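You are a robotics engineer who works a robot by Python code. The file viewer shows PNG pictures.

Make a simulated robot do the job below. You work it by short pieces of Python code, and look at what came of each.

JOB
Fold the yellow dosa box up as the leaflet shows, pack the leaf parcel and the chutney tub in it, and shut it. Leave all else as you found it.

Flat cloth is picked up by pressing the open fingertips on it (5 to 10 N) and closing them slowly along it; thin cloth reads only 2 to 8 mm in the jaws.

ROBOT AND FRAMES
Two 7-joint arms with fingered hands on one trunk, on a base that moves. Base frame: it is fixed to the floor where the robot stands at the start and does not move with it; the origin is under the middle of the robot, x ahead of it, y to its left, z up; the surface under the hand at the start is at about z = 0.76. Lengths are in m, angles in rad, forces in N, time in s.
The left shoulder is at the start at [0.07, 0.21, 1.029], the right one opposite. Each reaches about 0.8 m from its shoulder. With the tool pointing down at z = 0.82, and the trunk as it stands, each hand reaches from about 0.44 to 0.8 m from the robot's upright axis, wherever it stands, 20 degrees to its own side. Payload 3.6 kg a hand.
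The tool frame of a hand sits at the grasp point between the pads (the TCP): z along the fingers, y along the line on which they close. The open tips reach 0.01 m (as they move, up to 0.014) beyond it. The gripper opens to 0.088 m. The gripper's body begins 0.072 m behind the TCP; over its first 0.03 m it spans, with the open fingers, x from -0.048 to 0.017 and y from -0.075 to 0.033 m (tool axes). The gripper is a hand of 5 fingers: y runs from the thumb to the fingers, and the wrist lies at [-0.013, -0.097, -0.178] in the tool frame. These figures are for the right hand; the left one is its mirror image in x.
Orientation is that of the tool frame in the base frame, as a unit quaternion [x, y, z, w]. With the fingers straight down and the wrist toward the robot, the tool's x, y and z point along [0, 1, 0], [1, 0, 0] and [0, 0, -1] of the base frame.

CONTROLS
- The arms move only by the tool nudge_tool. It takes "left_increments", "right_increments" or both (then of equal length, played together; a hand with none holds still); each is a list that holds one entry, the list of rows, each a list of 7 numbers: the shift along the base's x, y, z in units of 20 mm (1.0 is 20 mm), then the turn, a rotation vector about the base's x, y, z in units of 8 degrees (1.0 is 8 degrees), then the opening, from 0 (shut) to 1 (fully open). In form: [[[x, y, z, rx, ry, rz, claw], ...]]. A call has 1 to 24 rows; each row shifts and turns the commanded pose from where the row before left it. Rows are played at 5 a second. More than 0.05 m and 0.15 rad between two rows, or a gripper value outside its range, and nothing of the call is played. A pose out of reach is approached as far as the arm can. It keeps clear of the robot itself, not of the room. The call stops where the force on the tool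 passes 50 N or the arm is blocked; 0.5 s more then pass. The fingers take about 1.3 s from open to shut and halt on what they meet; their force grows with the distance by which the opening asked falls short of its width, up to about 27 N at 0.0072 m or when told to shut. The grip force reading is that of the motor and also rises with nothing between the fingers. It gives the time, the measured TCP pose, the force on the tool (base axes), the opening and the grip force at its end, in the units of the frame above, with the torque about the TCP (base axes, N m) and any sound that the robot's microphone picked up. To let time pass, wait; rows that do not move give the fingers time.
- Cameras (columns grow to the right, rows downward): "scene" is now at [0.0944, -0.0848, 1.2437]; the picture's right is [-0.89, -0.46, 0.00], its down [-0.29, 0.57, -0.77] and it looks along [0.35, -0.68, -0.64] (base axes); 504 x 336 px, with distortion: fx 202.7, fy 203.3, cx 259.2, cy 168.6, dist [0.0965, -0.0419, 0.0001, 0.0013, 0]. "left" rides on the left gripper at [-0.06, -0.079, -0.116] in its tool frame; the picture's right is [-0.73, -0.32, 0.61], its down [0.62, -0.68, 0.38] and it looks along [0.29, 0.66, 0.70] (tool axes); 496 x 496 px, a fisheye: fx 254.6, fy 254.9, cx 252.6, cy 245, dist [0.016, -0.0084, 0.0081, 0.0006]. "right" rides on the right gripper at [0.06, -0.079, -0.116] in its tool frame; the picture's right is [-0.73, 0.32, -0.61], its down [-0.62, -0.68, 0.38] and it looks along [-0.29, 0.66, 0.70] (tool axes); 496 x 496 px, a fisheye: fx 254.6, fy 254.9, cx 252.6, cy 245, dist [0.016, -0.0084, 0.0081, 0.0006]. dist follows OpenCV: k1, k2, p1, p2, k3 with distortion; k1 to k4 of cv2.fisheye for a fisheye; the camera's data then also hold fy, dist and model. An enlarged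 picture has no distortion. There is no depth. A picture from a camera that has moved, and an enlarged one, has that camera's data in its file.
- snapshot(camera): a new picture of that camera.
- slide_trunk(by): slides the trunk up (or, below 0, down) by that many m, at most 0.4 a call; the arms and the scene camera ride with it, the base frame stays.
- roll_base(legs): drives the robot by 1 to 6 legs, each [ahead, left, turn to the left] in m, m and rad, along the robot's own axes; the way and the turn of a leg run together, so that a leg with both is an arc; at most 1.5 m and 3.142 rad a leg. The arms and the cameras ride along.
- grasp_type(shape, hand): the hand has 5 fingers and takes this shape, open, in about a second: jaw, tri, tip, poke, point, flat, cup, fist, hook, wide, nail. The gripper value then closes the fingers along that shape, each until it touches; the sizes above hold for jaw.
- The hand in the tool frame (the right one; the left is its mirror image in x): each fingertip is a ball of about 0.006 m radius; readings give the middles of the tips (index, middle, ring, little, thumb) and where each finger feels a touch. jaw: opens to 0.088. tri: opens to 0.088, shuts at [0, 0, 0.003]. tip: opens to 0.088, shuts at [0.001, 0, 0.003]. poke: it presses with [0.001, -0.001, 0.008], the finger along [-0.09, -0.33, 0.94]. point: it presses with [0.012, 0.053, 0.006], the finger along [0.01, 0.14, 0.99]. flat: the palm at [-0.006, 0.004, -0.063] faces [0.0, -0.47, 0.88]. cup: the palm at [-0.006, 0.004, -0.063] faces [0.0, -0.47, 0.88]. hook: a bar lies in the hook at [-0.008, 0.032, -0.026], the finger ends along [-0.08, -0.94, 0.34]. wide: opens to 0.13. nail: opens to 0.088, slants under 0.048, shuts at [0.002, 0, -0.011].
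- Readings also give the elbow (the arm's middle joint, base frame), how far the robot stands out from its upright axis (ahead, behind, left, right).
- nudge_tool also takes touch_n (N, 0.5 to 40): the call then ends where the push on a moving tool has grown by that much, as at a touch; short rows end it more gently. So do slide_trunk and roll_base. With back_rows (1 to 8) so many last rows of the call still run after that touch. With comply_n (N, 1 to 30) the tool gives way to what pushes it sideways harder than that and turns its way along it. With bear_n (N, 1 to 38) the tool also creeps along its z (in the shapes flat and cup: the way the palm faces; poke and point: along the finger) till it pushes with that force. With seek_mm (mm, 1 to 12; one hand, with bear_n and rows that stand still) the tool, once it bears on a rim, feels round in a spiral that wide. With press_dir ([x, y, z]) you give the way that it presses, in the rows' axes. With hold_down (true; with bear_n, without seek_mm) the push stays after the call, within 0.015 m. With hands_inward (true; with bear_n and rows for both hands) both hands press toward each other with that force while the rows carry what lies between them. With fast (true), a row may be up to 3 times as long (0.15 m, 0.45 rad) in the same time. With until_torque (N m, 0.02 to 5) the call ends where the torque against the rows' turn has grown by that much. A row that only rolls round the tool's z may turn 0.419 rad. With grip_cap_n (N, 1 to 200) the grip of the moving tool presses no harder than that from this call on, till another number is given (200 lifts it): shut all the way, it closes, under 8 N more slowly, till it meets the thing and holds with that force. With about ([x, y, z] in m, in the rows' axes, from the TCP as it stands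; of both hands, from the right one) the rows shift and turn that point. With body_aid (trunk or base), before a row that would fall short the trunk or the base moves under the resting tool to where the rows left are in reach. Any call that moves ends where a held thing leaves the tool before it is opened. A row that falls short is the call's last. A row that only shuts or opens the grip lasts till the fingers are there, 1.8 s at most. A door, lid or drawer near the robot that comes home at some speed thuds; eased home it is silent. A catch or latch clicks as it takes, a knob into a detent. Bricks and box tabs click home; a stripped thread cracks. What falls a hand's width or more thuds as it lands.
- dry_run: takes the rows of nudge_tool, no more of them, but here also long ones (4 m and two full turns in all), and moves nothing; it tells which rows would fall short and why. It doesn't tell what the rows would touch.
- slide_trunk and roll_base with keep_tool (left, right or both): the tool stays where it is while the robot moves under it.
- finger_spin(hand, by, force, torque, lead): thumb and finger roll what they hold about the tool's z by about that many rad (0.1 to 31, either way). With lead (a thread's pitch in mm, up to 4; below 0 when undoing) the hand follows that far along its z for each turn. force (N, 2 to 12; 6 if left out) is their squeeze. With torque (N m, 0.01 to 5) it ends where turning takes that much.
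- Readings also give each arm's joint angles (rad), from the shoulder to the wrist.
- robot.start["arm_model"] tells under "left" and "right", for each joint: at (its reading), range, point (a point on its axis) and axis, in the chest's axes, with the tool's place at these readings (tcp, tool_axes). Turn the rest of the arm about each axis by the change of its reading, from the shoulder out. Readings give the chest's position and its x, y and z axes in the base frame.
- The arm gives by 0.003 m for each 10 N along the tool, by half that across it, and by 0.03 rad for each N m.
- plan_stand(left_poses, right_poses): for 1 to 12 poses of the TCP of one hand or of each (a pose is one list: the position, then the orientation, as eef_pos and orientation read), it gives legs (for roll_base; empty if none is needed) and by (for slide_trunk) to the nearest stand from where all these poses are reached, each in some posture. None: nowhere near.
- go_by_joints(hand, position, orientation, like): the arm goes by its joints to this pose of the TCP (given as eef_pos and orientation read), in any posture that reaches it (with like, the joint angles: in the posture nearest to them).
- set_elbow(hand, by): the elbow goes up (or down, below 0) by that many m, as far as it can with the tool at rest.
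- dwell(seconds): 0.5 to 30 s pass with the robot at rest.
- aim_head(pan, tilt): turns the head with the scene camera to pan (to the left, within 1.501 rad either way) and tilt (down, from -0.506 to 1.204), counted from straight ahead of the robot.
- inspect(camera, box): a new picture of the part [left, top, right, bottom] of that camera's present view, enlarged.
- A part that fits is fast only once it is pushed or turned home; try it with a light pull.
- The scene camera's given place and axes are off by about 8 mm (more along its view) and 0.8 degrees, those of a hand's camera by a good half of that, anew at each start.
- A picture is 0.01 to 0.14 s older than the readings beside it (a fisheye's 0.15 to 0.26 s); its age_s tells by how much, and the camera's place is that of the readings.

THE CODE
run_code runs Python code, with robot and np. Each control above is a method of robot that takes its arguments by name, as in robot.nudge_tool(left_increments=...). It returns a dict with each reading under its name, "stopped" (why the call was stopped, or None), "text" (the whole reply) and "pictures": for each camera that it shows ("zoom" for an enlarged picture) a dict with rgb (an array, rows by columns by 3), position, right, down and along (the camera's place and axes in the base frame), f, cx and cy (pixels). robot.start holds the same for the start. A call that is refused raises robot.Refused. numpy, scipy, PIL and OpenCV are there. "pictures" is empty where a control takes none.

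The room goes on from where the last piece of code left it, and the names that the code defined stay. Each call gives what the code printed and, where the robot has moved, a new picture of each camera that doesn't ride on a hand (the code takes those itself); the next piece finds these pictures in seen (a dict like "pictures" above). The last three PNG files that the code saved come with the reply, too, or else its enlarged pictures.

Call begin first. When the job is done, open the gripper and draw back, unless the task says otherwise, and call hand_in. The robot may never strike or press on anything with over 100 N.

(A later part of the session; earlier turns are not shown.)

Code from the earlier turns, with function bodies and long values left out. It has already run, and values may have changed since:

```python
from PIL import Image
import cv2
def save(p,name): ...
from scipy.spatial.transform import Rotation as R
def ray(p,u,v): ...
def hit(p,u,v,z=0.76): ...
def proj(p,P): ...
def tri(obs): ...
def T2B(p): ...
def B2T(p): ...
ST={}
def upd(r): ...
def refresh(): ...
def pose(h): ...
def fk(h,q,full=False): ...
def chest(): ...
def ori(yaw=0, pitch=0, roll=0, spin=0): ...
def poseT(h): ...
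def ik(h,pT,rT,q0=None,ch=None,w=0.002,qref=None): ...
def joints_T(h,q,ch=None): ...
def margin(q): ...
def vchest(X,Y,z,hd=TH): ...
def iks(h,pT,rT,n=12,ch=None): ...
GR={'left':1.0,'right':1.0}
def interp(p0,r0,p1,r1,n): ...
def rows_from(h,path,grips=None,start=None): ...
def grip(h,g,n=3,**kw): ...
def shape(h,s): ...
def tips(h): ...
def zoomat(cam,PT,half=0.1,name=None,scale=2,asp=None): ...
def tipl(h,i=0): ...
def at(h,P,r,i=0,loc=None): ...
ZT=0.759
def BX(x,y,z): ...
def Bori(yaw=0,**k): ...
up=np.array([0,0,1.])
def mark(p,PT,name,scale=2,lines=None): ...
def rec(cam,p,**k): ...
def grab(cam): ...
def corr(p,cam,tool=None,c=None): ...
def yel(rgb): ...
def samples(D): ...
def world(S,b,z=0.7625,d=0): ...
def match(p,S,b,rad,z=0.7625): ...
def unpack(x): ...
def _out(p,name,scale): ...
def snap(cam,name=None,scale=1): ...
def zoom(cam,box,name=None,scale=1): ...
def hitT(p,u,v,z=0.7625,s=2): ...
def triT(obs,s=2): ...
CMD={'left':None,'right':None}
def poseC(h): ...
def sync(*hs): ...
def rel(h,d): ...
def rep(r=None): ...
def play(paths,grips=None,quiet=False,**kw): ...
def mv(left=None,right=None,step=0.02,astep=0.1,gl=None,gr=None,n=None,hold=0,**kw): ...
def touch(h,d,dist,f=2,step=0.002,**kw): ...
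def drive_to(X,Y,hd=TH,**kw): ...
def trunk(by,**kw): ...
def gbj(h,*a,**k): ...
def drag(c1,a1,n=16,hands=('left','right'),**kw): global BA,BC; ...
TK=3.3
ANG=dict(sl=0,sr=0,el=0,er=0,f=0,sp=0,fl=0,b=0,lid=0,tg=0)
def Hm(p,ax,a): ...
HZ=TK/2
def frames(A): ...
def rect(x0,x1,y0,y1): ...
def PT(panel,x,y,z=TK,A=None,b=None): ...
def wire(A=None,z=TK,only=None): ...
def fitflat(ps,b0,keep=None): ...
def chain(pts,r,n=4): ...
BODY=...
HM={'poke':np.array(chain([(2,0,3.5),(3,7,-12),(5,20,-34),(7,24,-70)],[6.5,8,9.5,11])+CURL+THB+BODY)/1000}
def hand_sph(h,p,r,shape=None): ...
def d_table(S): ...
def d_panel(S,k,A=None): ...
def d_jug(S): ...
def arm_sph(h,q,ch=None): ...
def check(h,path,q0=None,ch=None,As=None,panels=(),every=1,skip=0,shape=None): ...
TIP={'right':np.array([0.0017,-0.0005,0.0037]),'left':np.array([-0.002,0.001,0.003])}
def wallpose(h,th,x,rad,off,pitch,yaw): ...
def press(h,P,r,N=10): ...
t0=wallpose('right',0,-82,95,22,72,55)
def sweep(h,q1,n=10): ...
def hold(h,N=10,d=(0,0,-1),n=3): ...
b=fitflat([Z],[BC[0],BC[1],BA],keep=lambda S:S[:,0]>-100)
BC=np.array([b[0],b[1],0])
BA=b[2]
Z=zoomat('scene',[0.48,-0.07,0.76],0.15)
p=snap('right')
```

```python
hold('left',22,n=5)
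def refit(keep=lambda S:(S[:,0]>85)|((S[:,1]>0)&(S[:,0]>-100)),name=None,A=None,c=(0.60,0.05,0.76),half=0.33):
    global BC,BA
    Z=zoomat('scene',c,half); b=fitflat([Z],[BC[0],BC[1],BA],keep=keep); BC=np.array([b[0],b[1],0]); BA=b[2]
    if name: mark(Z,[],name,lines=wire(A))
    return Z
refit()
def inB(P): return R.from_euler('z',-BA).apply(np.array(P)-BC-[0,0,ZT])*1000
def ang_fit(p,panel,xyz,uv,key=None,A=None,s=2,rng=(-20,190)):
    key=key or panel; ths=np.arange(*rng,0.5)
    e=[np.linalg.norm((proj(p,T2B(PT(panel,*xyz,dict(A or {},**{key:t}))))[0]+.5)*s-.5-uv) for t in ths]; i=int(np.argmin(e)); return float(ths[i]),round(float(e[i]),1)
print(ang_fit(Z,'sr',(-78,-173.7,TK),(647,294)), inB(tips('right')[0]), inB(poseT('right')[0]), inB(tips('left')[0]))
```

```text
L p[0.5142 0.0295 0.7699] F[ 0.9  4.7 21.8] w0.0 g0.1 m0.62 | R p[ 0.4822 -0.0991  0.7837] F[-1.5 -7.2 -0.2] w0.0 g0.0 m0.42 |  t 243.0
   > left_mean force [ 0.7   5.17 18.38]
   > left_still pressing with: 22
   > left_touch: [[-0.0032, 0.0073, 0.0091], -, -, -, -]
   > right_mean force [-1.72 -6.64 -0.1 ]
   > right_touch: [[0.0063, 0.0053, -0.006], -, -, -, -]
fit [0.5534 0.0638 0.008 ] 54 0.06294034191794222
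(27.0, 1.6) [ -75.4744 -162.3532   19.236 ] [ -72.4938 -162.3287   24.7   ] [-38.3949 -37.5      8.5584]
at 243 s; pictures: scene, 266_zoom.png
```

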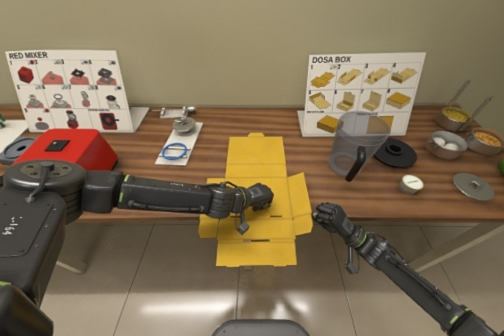

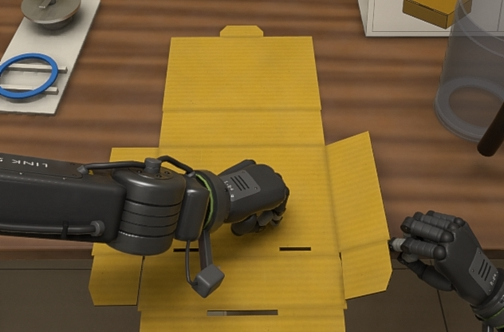

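```python
def tq(h,k):
    F=R.from_euler('z',-BA).apply(B2T(ST.get(h+'_mean force',ST[h+'_force']))); P=inB(tips(h)[0]); s=1 if k=='sl' else -1
    return round(float(-s*((P[1]-s*112)*F[2]-(P[2]-HZ)*F[1])/1000),3)
for th,x,rad,off,pt in[(42,-70,52,4,72),(55,-64,51,6,68),(70,-55,50,7,60),(90,-45,50,7,50)]:
    mv(right=wallpose('right',th,x,rad,off,pt,60),step=0.004,hold=3); print(inB(tips('right')[0]),tq('right','sr'))
Z=refit(name='a.png',A={'sr':90})
p=snap('right'); mark(p,[],'b.png')
```

```text
L p[0.5141 0.0296 0.7699] F[ 0.1  4.2 21.4] w0.0 g0.0 m0.62 | R p[ 0.4833 -0.095   0.7933] F[-2.1 -0.1 -4.5] w0.0 g0.0 m0.42 |  t 244.4
   > left_mean force [ 0.16  4.08 20.92]
   > left_still pressing with: 22
   > left_touch: [[-0.0026, 0.007, 0.0096], -, -, -, -]
   > right_mean force [-2.46 -1.1  -3.17]
   > right_touch: [[0.0032, 0.0044, -0.006], -, -, -, -]
[ -75.3414 -159.2363   27.4671] 0.178
L p[0.5141 0.0283 0.7707] F[ 0.9  3.3 21.3] w0.0 g0.1 m0.62 | R p[ 0.4891 -0.0891  0.7999] F[-1.4 -3.  -0.9] w0.0 g0.1 m0.53 |  t 245.7
   > left_mean force [ 0.9   4.38 21.02]
   > left_still pressing with: 22
   > left_touch: [[-0.0023, 0.0073, 0.0088], -, -, -, -]
   > right_mean force [-1.35 -3.52 -0.72]
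   > right_touch: [[0.0058, 0.0061, -0.0072], -, -, -, -]
[ -68.5162 -152.6543   36.0785] 0.15
L p[0.5141 0.0283 0.7707] F[-0.3  4.  21. ] w0.0 g0.1 m0.62 | R p[ 0.4979 -0.0769  0.8056] F[-1.1 -2.4 -1.2] w0.0 g0.0 m0.74 |  t 247.7
   > left_mean force [ 0.5   4.03 21.23]
   > left_still pressing with: 22
   > left_touch: [[-0.0027, 0.007, 0.009], -, -, -, -]
   > right_mean force [-0.89 -2.67 -1.26]
   > right_touch: [[0.0079, 0.0059, -0.0089], -, -, -, -]
[ -62.0437 -142.4513   41.0468] 0.143
L p[0.5141 0.0283 0.7707] F[ 0.5  4.2 20.4] w0.0 g0.0 m0.62 | R p[ 0.5089 -0.0608  0.8144] F[-0.7 -2.9 -0.9] w0.0 g0.0 m0.71 |  t 249.7
   > left_mean force [-0.02  4.26 21.05]
   > left_still pressing with: 22
   > left_touch: [[-0.0025, 0.0068, 0.0092], -, -, -, -]
   > right_mean force [-0.77 -2.83 -1.  ]
   > right_touch: [[0.007, 0.0047, -0.0083], -, -, -, -]
[ -51.5837 -128.7588   50.8156] 0.156
fit [0.5534 0.0638 0.0087] 54 0.07738559181864683
at 250 s; pictures: scene, a.png, b.png
```

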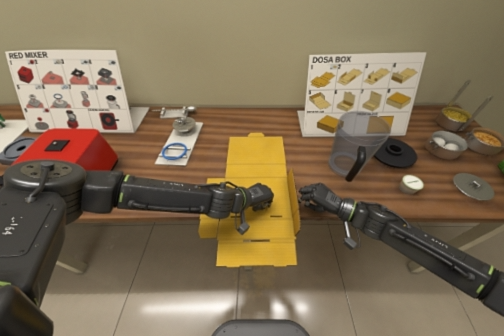

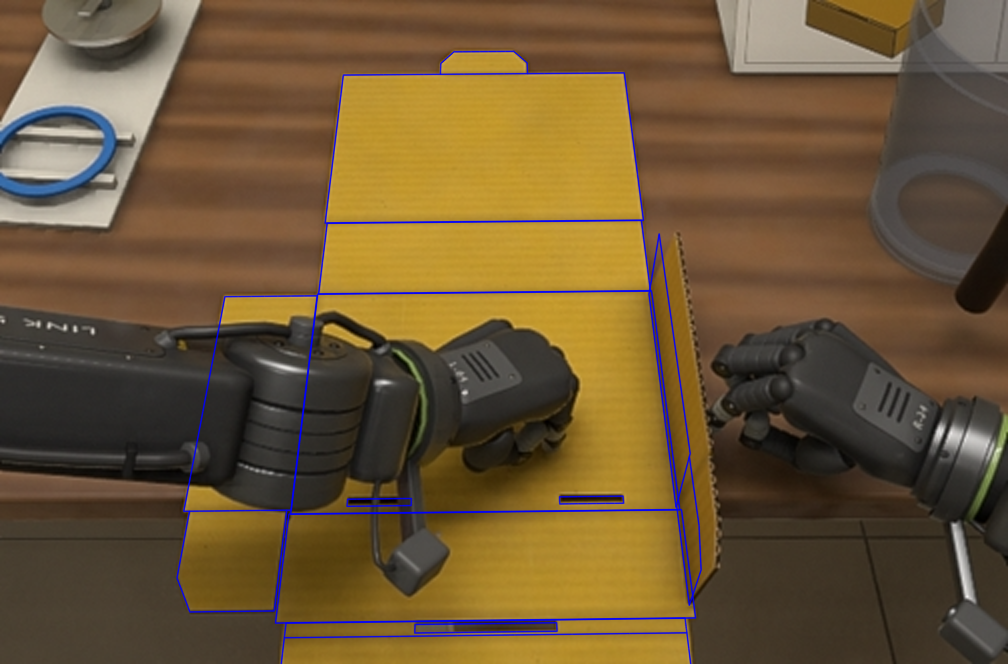

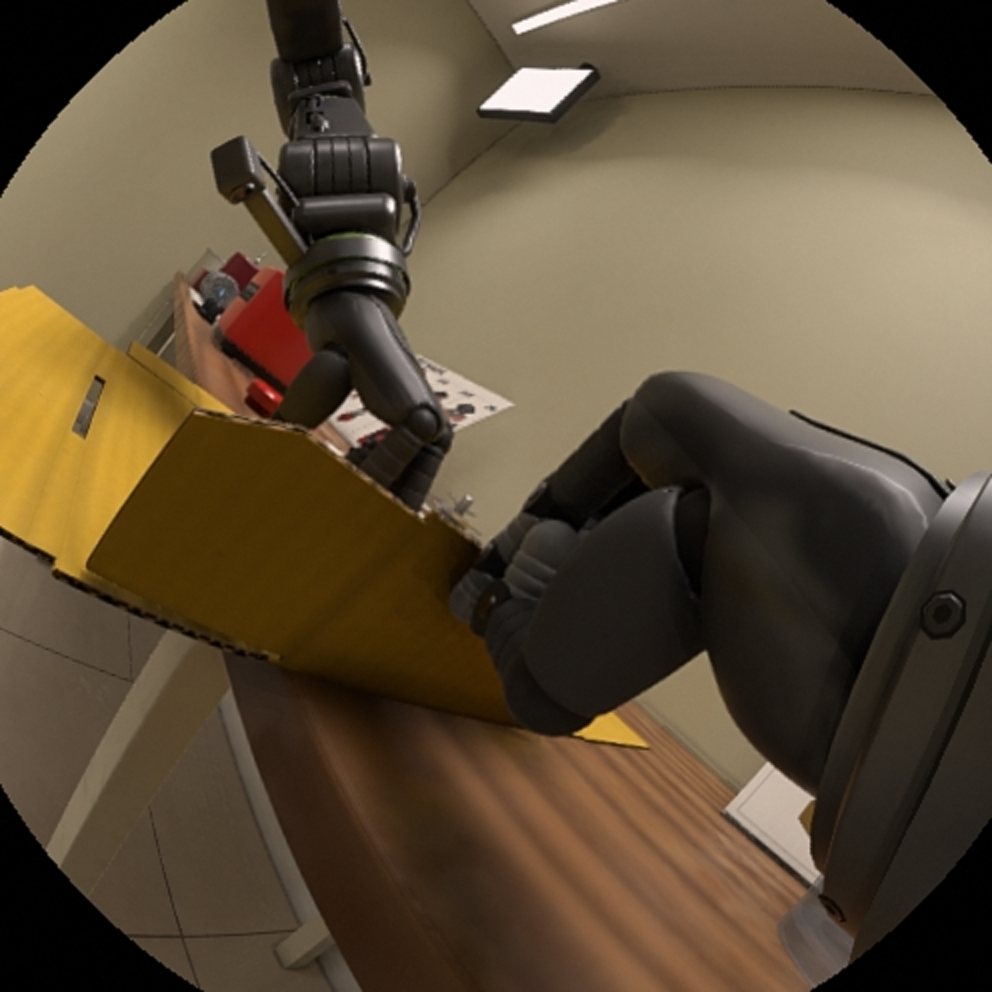

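```python
for th,x,rad,off,pt in[(105,-42,50,7,46),(120,-40,50,7,42)]:
    mv(right=wallpose('right',th,x,rad,off,pt,60),step=0.004,hold=3,quiet=True); print(inB(tips('right')[0]),tq('right','sr'))
Z1=zoomat('scene',PT('floor',0,-100),0.13,'a.png')
mv(right=wallpose('right',90,-40,52,25,46,60),step=0.006,hold=2)
Z2=zoomat('scene',PT('floor',0,-100),0.13); mark(Z2,[],'b.png',lines=wire({'sr':90},only=['sr','er']))
```

```text
[ -49.5598 -114.0748   50.9965] 0.135
[ -46.8547 -100.2986   49.3089] 0.155
L p[0.5139 0.0283 0.7707] F[-0.2  3.8 21.8] w0.0 g0.1 m0.62 | R p[ 0.5163 -0.0771  0.8156] F[ 0.5 -0.6 -0.3] w0.0 g0.0 m0.70 |  t 255.8
   > left_mean force [ 0.55  3.58 21.31]
   > left_still pressing with: 22
   > left_touch: [[-0.0036, 0.0067, 0.0086], -, -, -, -]
   > right_mean force [-0.09  0.11  0.06]
at 256 s; pictures: scene, a.png, b.png
```

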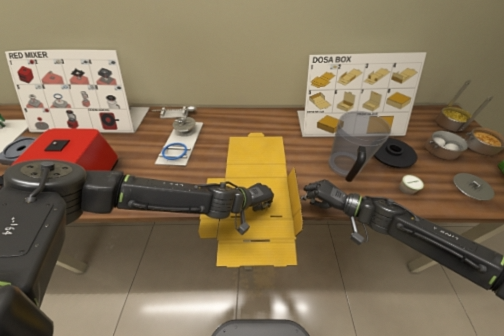

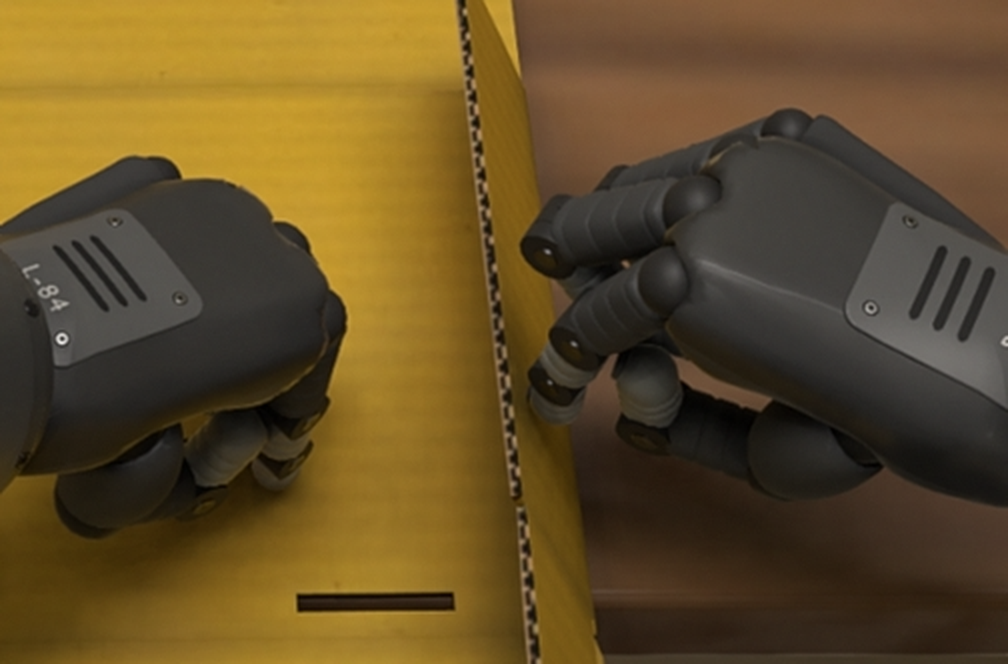

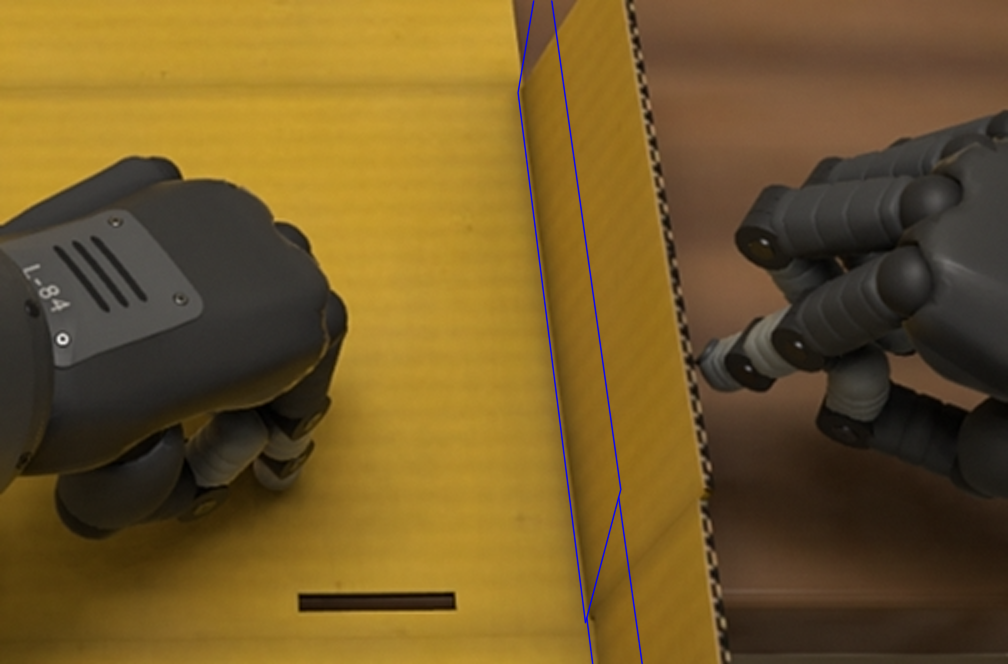

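```python
print(ang_fit(Z1,'sr',(-78,-173.7,TK),(510,497)),ang_fit(Z2,'sr',(-78,-173.7,TK),(699,492)))
mv(right=rel('right',[0,-0.015,0]),quiet=True)
upd(robot.dwell(seconds=10))
Z2=zoomat('scene',PT('floor',0,-100),0.13); mark(Z2,[],'b.png',lines=wire({'sr':72},only=['sr','er']))
```

```text
(111.5, 4.6) (73.5, 1.0)
at 266 s; pictures: scene, b.png
```

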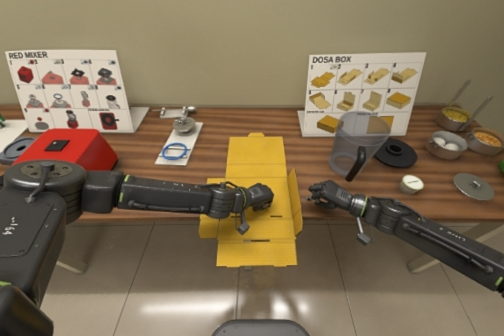

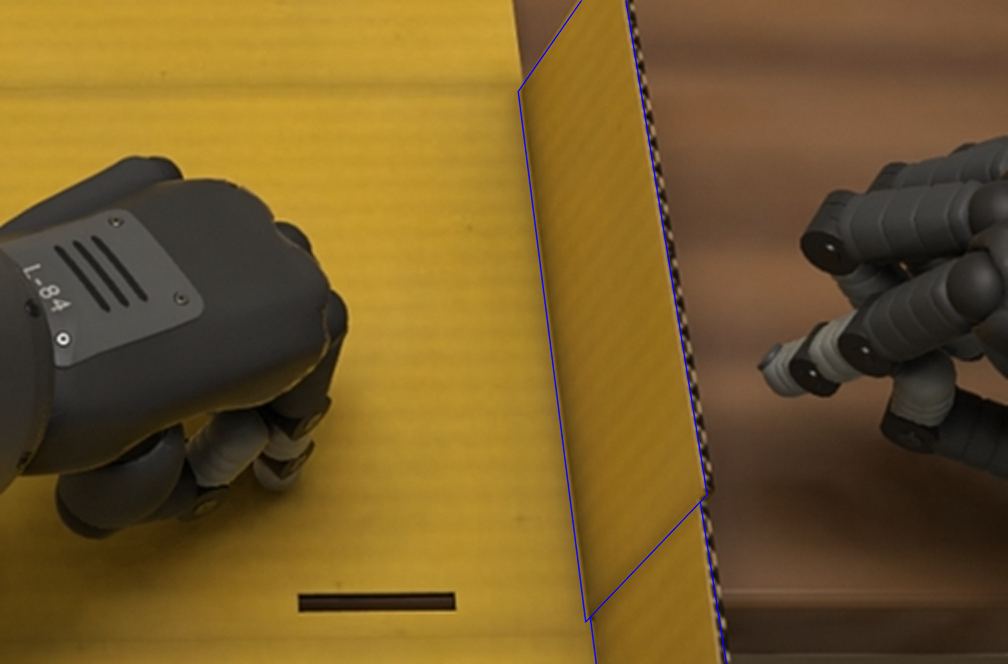

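```python
def arc(h,keys,step=0.005,**kw):
    path=[]; p,r=poseC(h)
    for t in keys:
        n=max(1,int(np.ceil(max(np.linalg.norm(t[0]-p)/step,(t[1]*r.inv()).magnitude()/0.06)))); path+=interp(p,r,t[0],t[1],n); p,r=t
    path+=[path[-1]]*kw.pop('hold',2)
    return play({h:path},**kw)
arc('right',[wallpose('right',th,-40,50,7,pt,60) for th,pt in[(75,48),(90,46),(105,44),(120,42),(135,38)]],step=0.006,quiet=True); print(inB(tips('right')[0]),tq('right','sr'))
Z1=zoomat('scene',PT('floor',0,-100),0.13); mark(Z1,[],'a.png',lines=wire({'sr':127},only=['sr','er']))
arc('right',[wallpose('right',110,-40,52,7,42,60),wallpose('right',90,-40,54,25,42,60)],step=0.006,quiet=True)
Z2=zoomat('scene',PT('floor',0,-100),0.13); mark(Z2,[],'b.png',lines=wire({'sr':88},only=['sr','er']))
```

```text
[-39.4696 -83.868   43.4941] 0.197
at 273 s; pictures: scene, a.png, b.png
```

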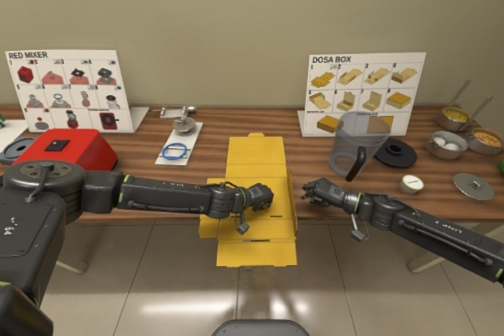

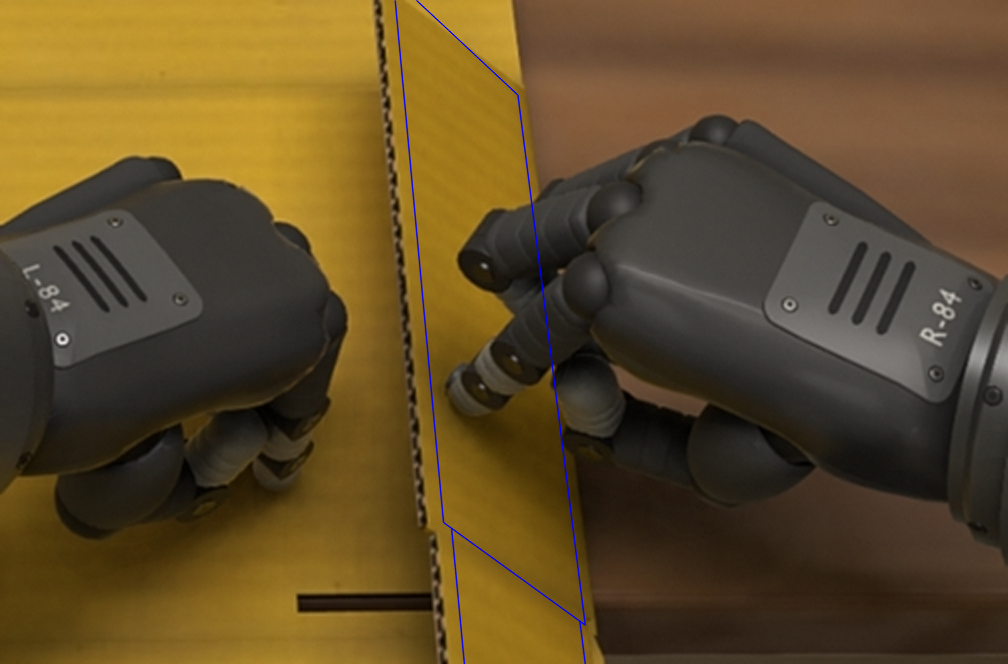

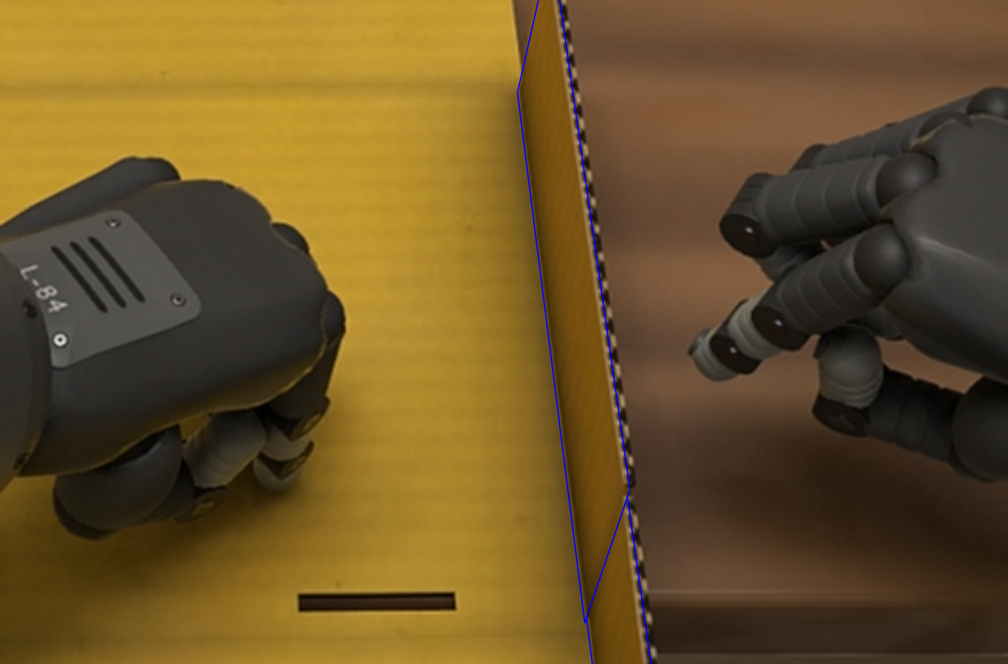

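```python
ANG['sr']=89
sync('left'); mv(left=rel('left',[0,0,0.02]),step=0.005,quiet=True); sync('left')
mv(left=([0.50,0.27,0.95],ori(-40,pitch=25)),right=rel('right',[0,-0.01,0.08]),step=0.025)
tg=([0.50,0.27,0.91],ori(-45,pitch=50))
q,e,er=ik('left',*tg,np.array([0.0,0.9,-0.5,1.9,0.1,0.3,0.7])); print(q,e,er,np.array(ST['left_joint angles'])); sw=sweep('left',q); print(sw)
if min(min(s[1:]) for s in sw)>30: gbj('left',*tg,q)
refit()
t=at('right',PT('floor',-35,32)+[0,0,0.006],Bori(55,pitch=15),loc=TIP['right'])
check('right',interp(*poseC('right'),t[0]+0.09*up,t[1],4)+[t],panels=('sr','er'))
```

```text
L p[0.5003 0.27   0.9514] F[ 0.1 -0.  -0.7] w0.0 g0.1 m0.19 | R p[ 0.515  -0.0851  0.901 ] F[0.2 0.6 0.4] w0.0 g0.1 m0.47 |  t 279.6
[-0.3417  1.2595 -0.1437  2.1205  0.2254  0.2747  0.7888] 3.3352651086939024e-05 3.4924324403429236e-05 [ 1.878  1.55  -2.129  2.321  1.157 -0.311  0.271]
[([0.5, 0.27, 0.95], 183, 464), ([0.51, 0.26, 0.95], 183, 456), ([0.52, 0.25, 0.95], 182, 445), ([0.52, 0.24, 0.95], 181, 432), ([0.52, 0.23, 0.95], 179, 421), ([0.52, 0.22, 0.95], 177, 415), ([0.52, 0.22, 0.94], 172, 416), ([0.52, 0.23, 0.93], 165, 424), ([0.51, 0.25, 0.92], 155, 441), ([0.5, 0.27, 0.91], 142, 465)]
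left gbj None [0.5007 0.2705 0.9093] [-0.36   1.274 -0.131  2.124  0.276  0.281  0.747]
fit [0.5534 0.0635 0.0084] 61 0.062186758500254666
0 [ 0.516 -0.042  0.889] e0,0.00 m0.42 tab120(0) jug91 sr:58(0) er:71(0) [ 1.2  1.1 -1.7  2.1 -0.2  0.   1.4]
1 [0.517 0.003 0.88 ] e0,0.00 m0.40 tab111(0) jug113 sr:66(46) er:72(46) [ 1.5  0.9 -2.   2.1 -0.  -0.2  1.4]
2 [0.518 0.048 0.871] e0,0.00 m0.43 tab102(0) jug137 sr:87(44) er:91(42) [ 1.6  0.7 -2.1  2.1  0.2 -0.4  1.4]
3 [0.519 0.094 0.862] e0,0.00 m0.44 tab93(0) jug159 sr:118(41) er:121(41) [ 1.7  0.5 -2.1  2.   0.4 -0.5  1.4]
4 [0.519 0.094 0.772] e0,0.00 m0.49 tab3(0) jug119 sr:53(58) er:56(58) [ 1.4  0.5 -2.1  1.8  0.1 -0.5  1.4]
at 283 s; pictures: scene, 302_zoom.png
```

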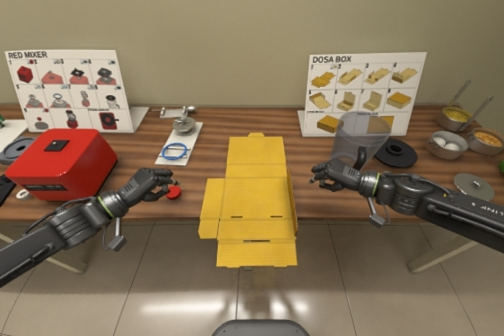

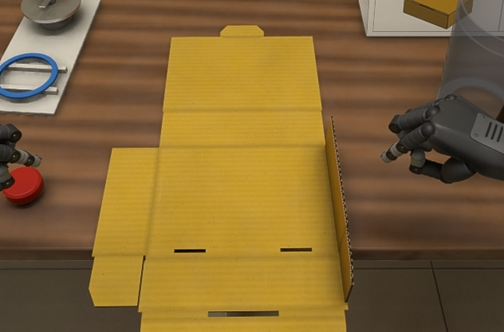

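```python
def d_cap(S): return np.hypot(np.maximum(np.hypot(S[:,0]-0.567,S[:,1]-0.337)-0.025,0),np.maximum(S[:,2]-0.785,0))-S[:,3]
press('right',PT('floor',-35,32),Bori(55,pitch=15),22)
refit(keep=lambda S:(S[:,0]>85)|((S[:,1]>0)&(S[:,0]>-100)))
def edgepose(h,th,x,din,dz,pitch,yaw):
    s=1 if h=='left' else -1; k='sl' if h=='left' else 'sr'
    return (PT(k,x,s*173.7,HZ,{k:th})+R.from_euler('z',BA).apply([0,-s*din/1000,dz/1000]),Bori(-s*yaw,pitch=pitch))
KL=[edgepose('left',0,-86,8,-12,76,55),edgepose('left',8,-83,7,-6,75,55),edgepose('left',16,-80,6,-4,75,55),edgepose('left',28,-76,5,-4,74,57)]+[wallpose('left',*k) for k in[(44,-70,52,4,72,60),(55,-64,51,6,68,60),(70,-55,50,7,60,60),(90,-45,50,7,50,60),(105,-42,50,7,44,60),(120,-40,50,7,42,60),(133,-40,50,7,38,60)]]
print([int(d_cap(hand_sph('left',*t)).min()*1000) for t in KL],[int(d_table(hand_sph('left',*t)).min()*1000) for t in KL])
t0=wallpose('left',0,-98,95,22,76,55)
mv(left=(t0[0]+[-0.005,0,0.07],t0[1]),step=0.02,quiet=True)
mv(left=t0,step=0.01,touch_n=4)
mv(left=wallpose('left',0,-98,50,22,76,55),step=0.008,touch_n=3)
mv(left=KL[0],step=0.003,touch_n=3)
Z=zoomat('scene',[0.48,0.22,0.76],0.15); mark(Z,tips('left')[:1],'a.png',lines=wire(only=['sl','el']))
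```

```text
L p[0.4993 0.2711 0.9104] F[-0.1  0.5 -0.3] w0.0 g0.0 m0.39 | R p[0.5183 0.0963 0.7702] F[ 1.1 -0.6 22.3] w0.0 g0.0 m0.34 |  t 289.5
   > left_mean force [-0.04  0.06 -0.21]
   > right_mean force [ 1.11 -0.78 16.7 ]
   > right_still pressing with: 22
   > right_touch: [[0.0036, 0.0027, 0.0092], -, -, -, -]
[0.5169 0.098  0.7674]
fit [0.5533 0.0634 0.0084] 61 0.058775873892584894
[76, 74, 72, 71, 68, 67, 69, 80, 91, 97, 104] [1, 8, 11, 20, 20, 23, 31, 43, 44, 41, 36]
L p[0.4556 0.2721 0.737 ] F[-0.4 -0.3 -0.8] w0.0 g0.0 m0.08 | R p[0.5209 0.098  0.7716] F[ 6.2  2.6 24.5] w0.0 g0.1 m0.35 |  t 295.7
   > right_still pressing with: 22
   > right_touch: [[0.0072, -0.0013, 0.0079], -, -, -, -]
L p[0.4539 0.2276 0.7352] F[-0.2 -0.6  0.7] w0.0 g0.0 m0.18 | R p[0.5193 0.0975 0.7703] F[ 2.2  6.2 23. ] w0.0 g0.0 m0.35 |  t 298.0
   > right_still pressing with: 22
   > right_touch: [[0.005, -0.0028, 0.0069], -, -, -, -]
L p[0.4673 0.2274 0.7487] F[ 0.4  1.9 -1.7] w0.0 g0.1 m0.22 | R p[0.5192 0.0975 0.7703] F[ 2.1  5.5 23.9] w0.0 g0.0 m0.35 |  t 300.6
   > left_touch: [[-0.0058, 0.012, -0.0153], -, -, -, -]
   > right_still pressing with: 22
   > right_touch: [[0.005, -0.0027, 0.0071], -, -, -, -]
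at 301 s; pictures: scene, a.png
```

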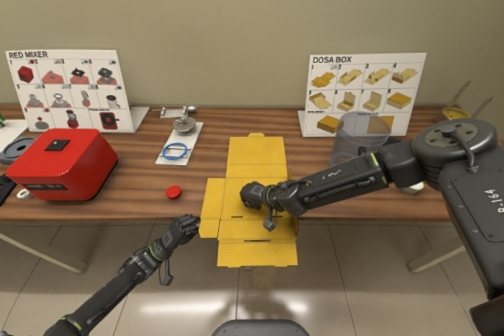

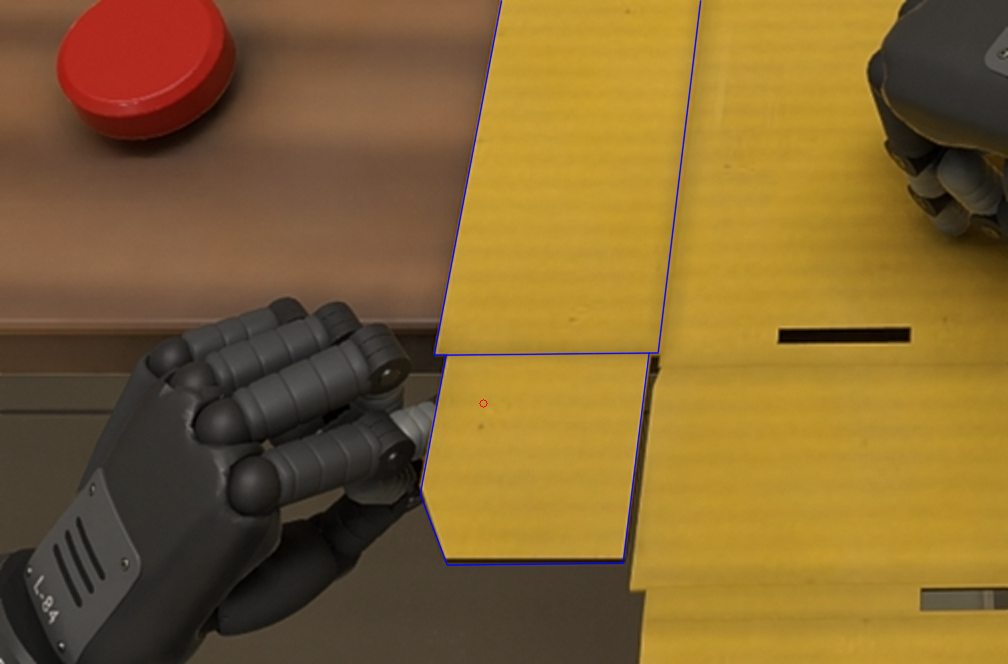

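```python
for t in KL[1:5]:
    mv(left=t,step=0.004,hold=2,quiet=True); print(inB(tips('left')[0]),B2T(ST['left_mean force']),ST.get('left_touch'))
Z=zoomat('scene',[0.50,0.18,0.76],0.15); mark(Z,tips('left')[:1],'a.png',lines=wire({'sl':38},only=['sl','el','floor']))
```

```text
[-82.3764 160.4839   2.4918] [-1.8238  0.6245 -2.41  ] [[-0.0042, 0.0111, -0.0131], None, None, None, None]
[-80.3    162.2206  10.9085] [-1.7858  1.3097 -3.47  ] [[-0.004, 0.0099, -0.0085], None, None, None, None]
[-76.9254 158.1618  25.2382] [-3.3721  0.9452 -4.01  ] [[-0.0052, 0.0052, 0.0039], None, None, None, None]
[-66.7114 149.7367  35.765 ] [-1.9124  2.2111 -2.62  ] [[-0.0043, 0.0079, 0.0067], None, None, None, None]
at 307 s; pictures: scene, a.png
```

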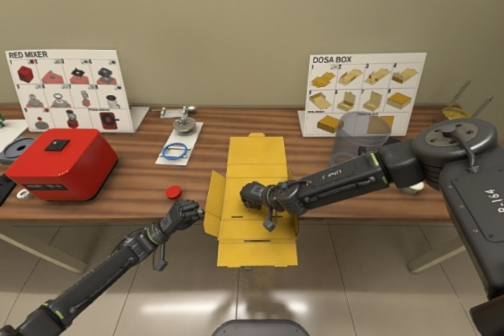

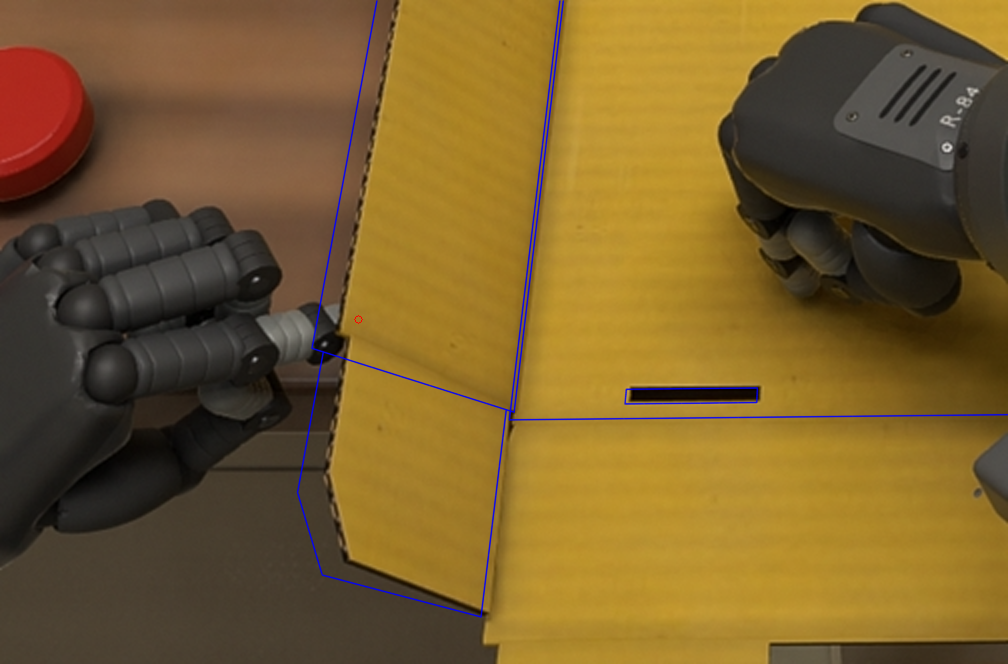

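```python
arc('left',KL[5:-1]+[wallpose('left',130,-40,50,7,38,60)],step=0.005,quiet=True); print(inB(tips('left')[0]),tq('left','sl'))
Z1=zoomat('scene',PT('floor',0,100),0.13); mark(Z1,[],'a.png',lines=wire({'sl':130},only=['sl','el']))
arc('left',[wallpose('left',110,-40,52,7,42,60),wallpose('left',90,-40,54,25,42,60)],step=0.006,quiet=True)
Z2=zoomat('scene',PT('floor',0,100),0.13); mark(Z2,[],'b.png',lines=wire({'sl':88},only=['sl','el']))
```

```text
[-37.431   86.0734  47.8849] 0.168
at 315 s; pictures: scene, a.png, b.png
```

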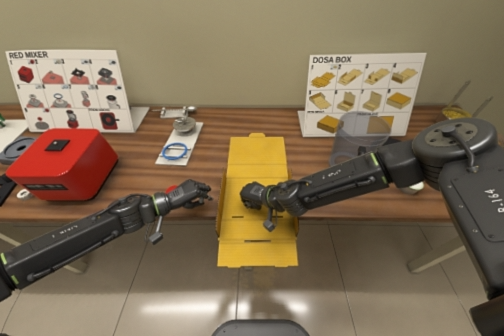

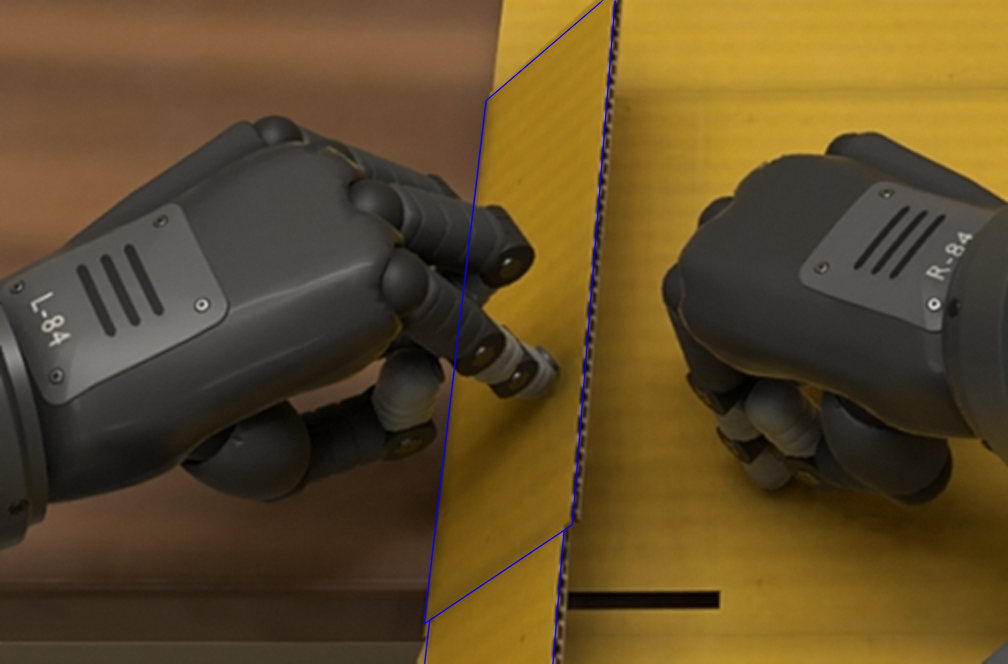

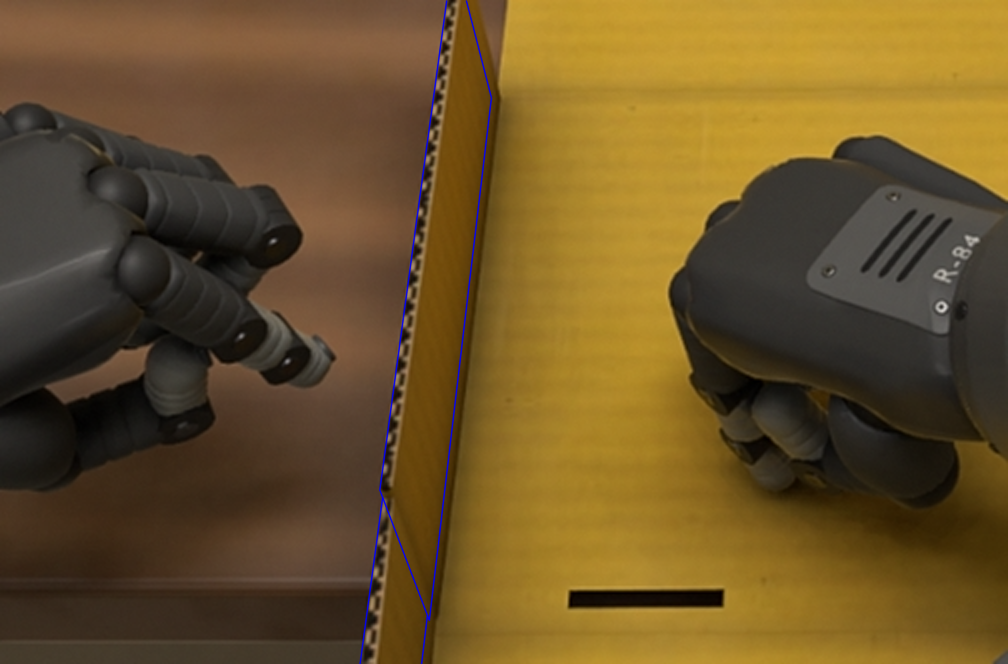

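```python
ANG['sl']=90
def marks(p,S,name,scale=2,lines=None):
    mark(p,[],name,scale,lines); im=np.array(Image.open(name))
    for s in S:
        u,v=proj(p,T2B(s[:3]))[0]; d=(T2B(s[:3])-p['position'])@p['along']
        if d>0.02: cv2.circle(im,(int((u+.5)*scale),int((v+.5)*scale)),int(p['f']*s[3]/d*scale),(255,80,80),1)
    Image.fromarray(im).save(name)
refresh()
Z=zoomat('scene',poseT('left')[0]+[-0.04,0.06,0.03],0.13); marks(Z,hand_sph('left',*poseT('left')),'a.png')
Z=zoomat('right',poseT('left')[0]+[-0.04,0.06,0.03],0.13); marks(Z,hand_sph('left',*poseT('left')),'b.png')
Z=zoomat('left',poseT('right')[0]+[-0.02,-0.03,0.06],0.13); marks(Z,hand_sph('right',*poseT('right')),'c.png')
```

```text
at 315 s; pictures: scene, a.png, b.png, c.png
```

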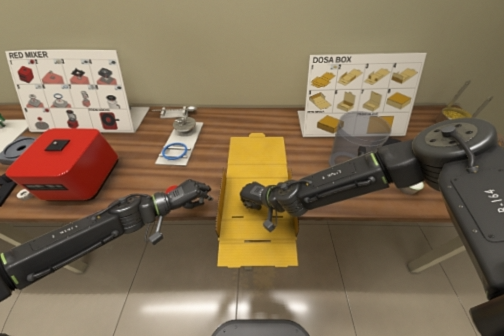

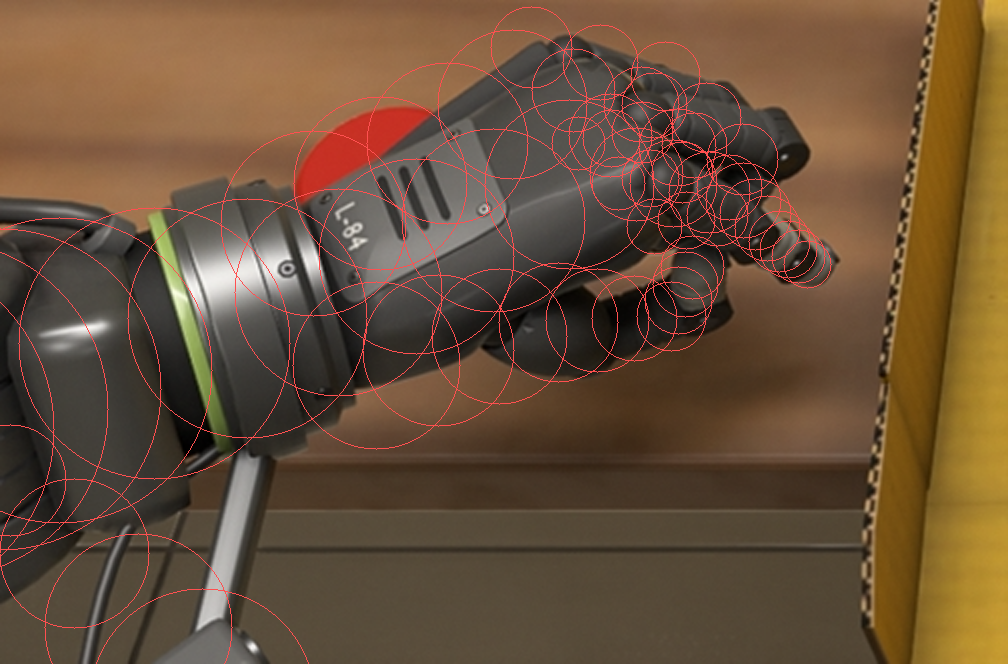

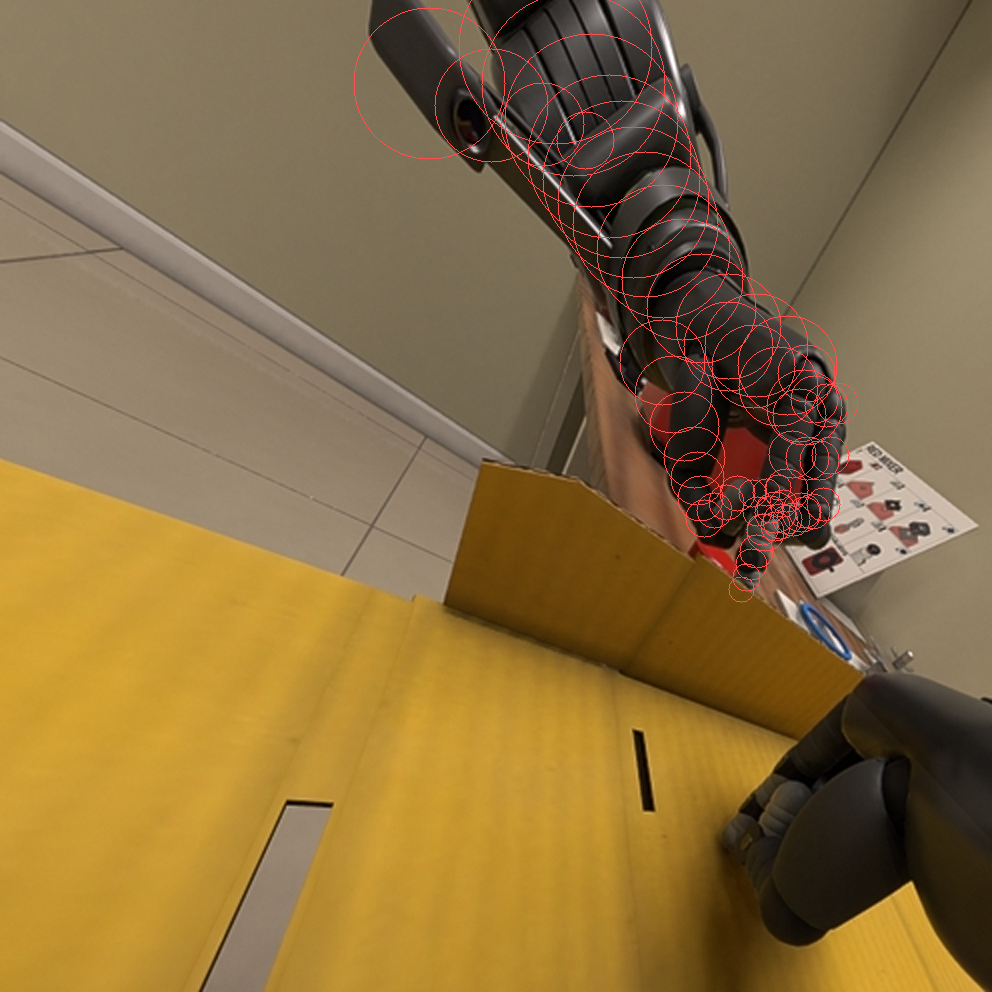

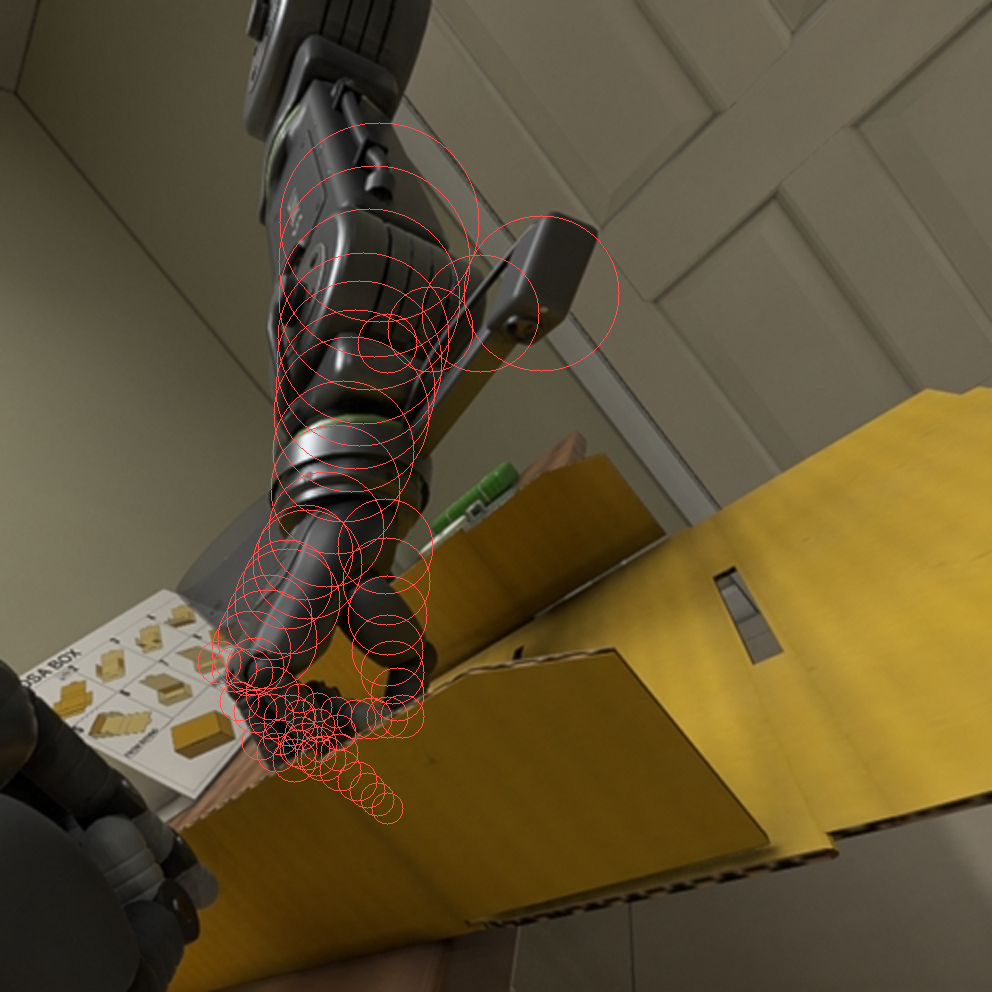

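```python
CURL=[]
for x,mcp,pip,dip,tp in((-8,(22,-66),(27,-25),(5,-23),(-3,-39)),(-22,(16,-70),(22,-30),(2,-30),(-6,-46)),(-35,(6,-76),(15,-41),(0,-38),(-8,-51))): CURL+=chain([(x,*mcp),(x,*pip),(x,*dip),(x,*tp)],[10,9,8,7],3)
THB=chain([(0,-48,-88),(0,-36,-50),(4,-21,-21),(6,-3,-34)],[17,14,9,8])
HM['poke']=np.array(chain([(2,0,3.5),(3,7,-12),(5,17,-32),(7,22,-66)],[6.5,8,9.5,11])+CURL+THB+BODY)/1000
def release(h,dz=0.02):
    sync(h); mv(**{h:rel(h,[0,0,dz])},step=0.005,quiet=True); sync(h)
def press(h,P,r,N=10,hi=0.05):
    t=at(h,np.array(P)+[0,0,0.006],r,loc=TIP[h])
    mv(**{h:(t[0]+hi*up,r)},step=0.02,quiet=True); mv(**{h:(t[0]+0.006*up,r)},step=0.012,quiet=True)
    touch(h,[0,0,-1],0.014,2,quiet=True); hold(h,N,n=5); print(inB(tips(h)[0]))
release('right')
t=at('right',PT('floor',-20,-5)+[0,0,0.006],Bori(45,pitch=8),loc=TIP['right']); check('right',[t],panels=('sr','er'))
def earpose(h,ph,rad,ht,off,pitch,yaw,roll):
    s=1 if h=='left' else -1; k='el' if h=='left' else 'er'
    return at(h,PT(k,-78-rad,s*(112+ht),-off,{k:ph}),Bori(-s*yaw,pitch=pitch,roll=s*roll),loc=TIP[h])
EK=[(0,46,28,22,40,70,5),(0,46,28,7,40,70,5),(20,46,28,7,40,62,8),(45,46,28,7,40,48,10),(70,46,28,7,40,32,14),(90,46,28,7,40,20,16),(110,46,28,7,40,10,18),(128,46,28,7,40,5,18)]
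path=[earpose('left',*k) for k in EK]
check('left',path,As=[{'el':k[0]} for k in EK],panels=('sl','el','f','fl'),skip=3)
SR=hand_sph('right',*t)
def d_hh(A,B): return (np.linalg.norm(A[:,None,:3]-B[None,:,:3],axis=2)-A[:,None,3]-B[None,:,3]).min()
print([int(d_hh(hand_sph('left',*p),SR)*1000) for p in path])
```

```text
0 [0.535 0.057 0.772] e0,0.00 m0.25 tab3(0) jug124 sr:51(70) er:56(39) [ 1.6  0.4 -2.3  1.9  0.2 -0.5  1.7]
0 [0.429 0.201 0.79 ] e0,0.00 m0.55 tab56(0) jug416 sl:36(23) el:15(14) f:41(3) fl:50(3) [ 0.2  1.2 -0.9  2.  -0.3  0.5  0.9]
1 [0.429 0.186 0.79 ] e0,0.00 m0.53 tab56(0) jug402 sl:26(23) el:2(14) f:35(3) fl:43(3) [ 0.2  1.2 -0.9  2.  -0.3  0.4  0.9]
2 [0.428 0.17  0.791] e0,0.00 m0.42 tab56(0) jug387 sl:25(23) el:1(14) f:27(46) fl:31(46) [ 0.   1.1 -0.8  2.1 -0.3  0.2  0.8]
3 [0.435 0.151 0.791] e0,0.00 m0.32 tab50(0) jug368 sl:23(23) el:1(14) f:21(46) fl:23(46) [-0.2  0.9 -0.6  2.2 -0.4 -0.1  0.8]
4 [0.449 0.137 0.791] e0,0.00 m0.27 tab38(0) jug349 sl:22(32) el:1(14) f:21(46) fl:26(45) [-0.3  0.7 -0.6  2.2 -0.6 -0.4  0.7]
5 [0.464 0.131 0.791] e0,0.00 m0.30 tab27(0) jug336 sl:19(34) el:2(14) f:21(46) fl:29(44) [-0.3  0.5 -0.6  2.2 -0.8 -0.6  0.7]
6 [0.48  0.13  0.791] e0,0.00 m0.36 tab22(0) jug324 sl:14(35) el:2(14) f:21(46) fl:27(71) [-0.3  0.3 -0.6  2.2 -0.9 -0.7  0.7]
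7 [0.494 0.135 0.791] e0,0.00 m0.40 tab22(0) jug320 sl:6(35) el:2(25) f:21(46) fl:23(71) [-0.3  0.2 -0.6  2.1 -1.  -0.7  0.7]
[144, 133, 121, 101, 76, 62, 54, 53]
at 318 s; pictures: scene
```

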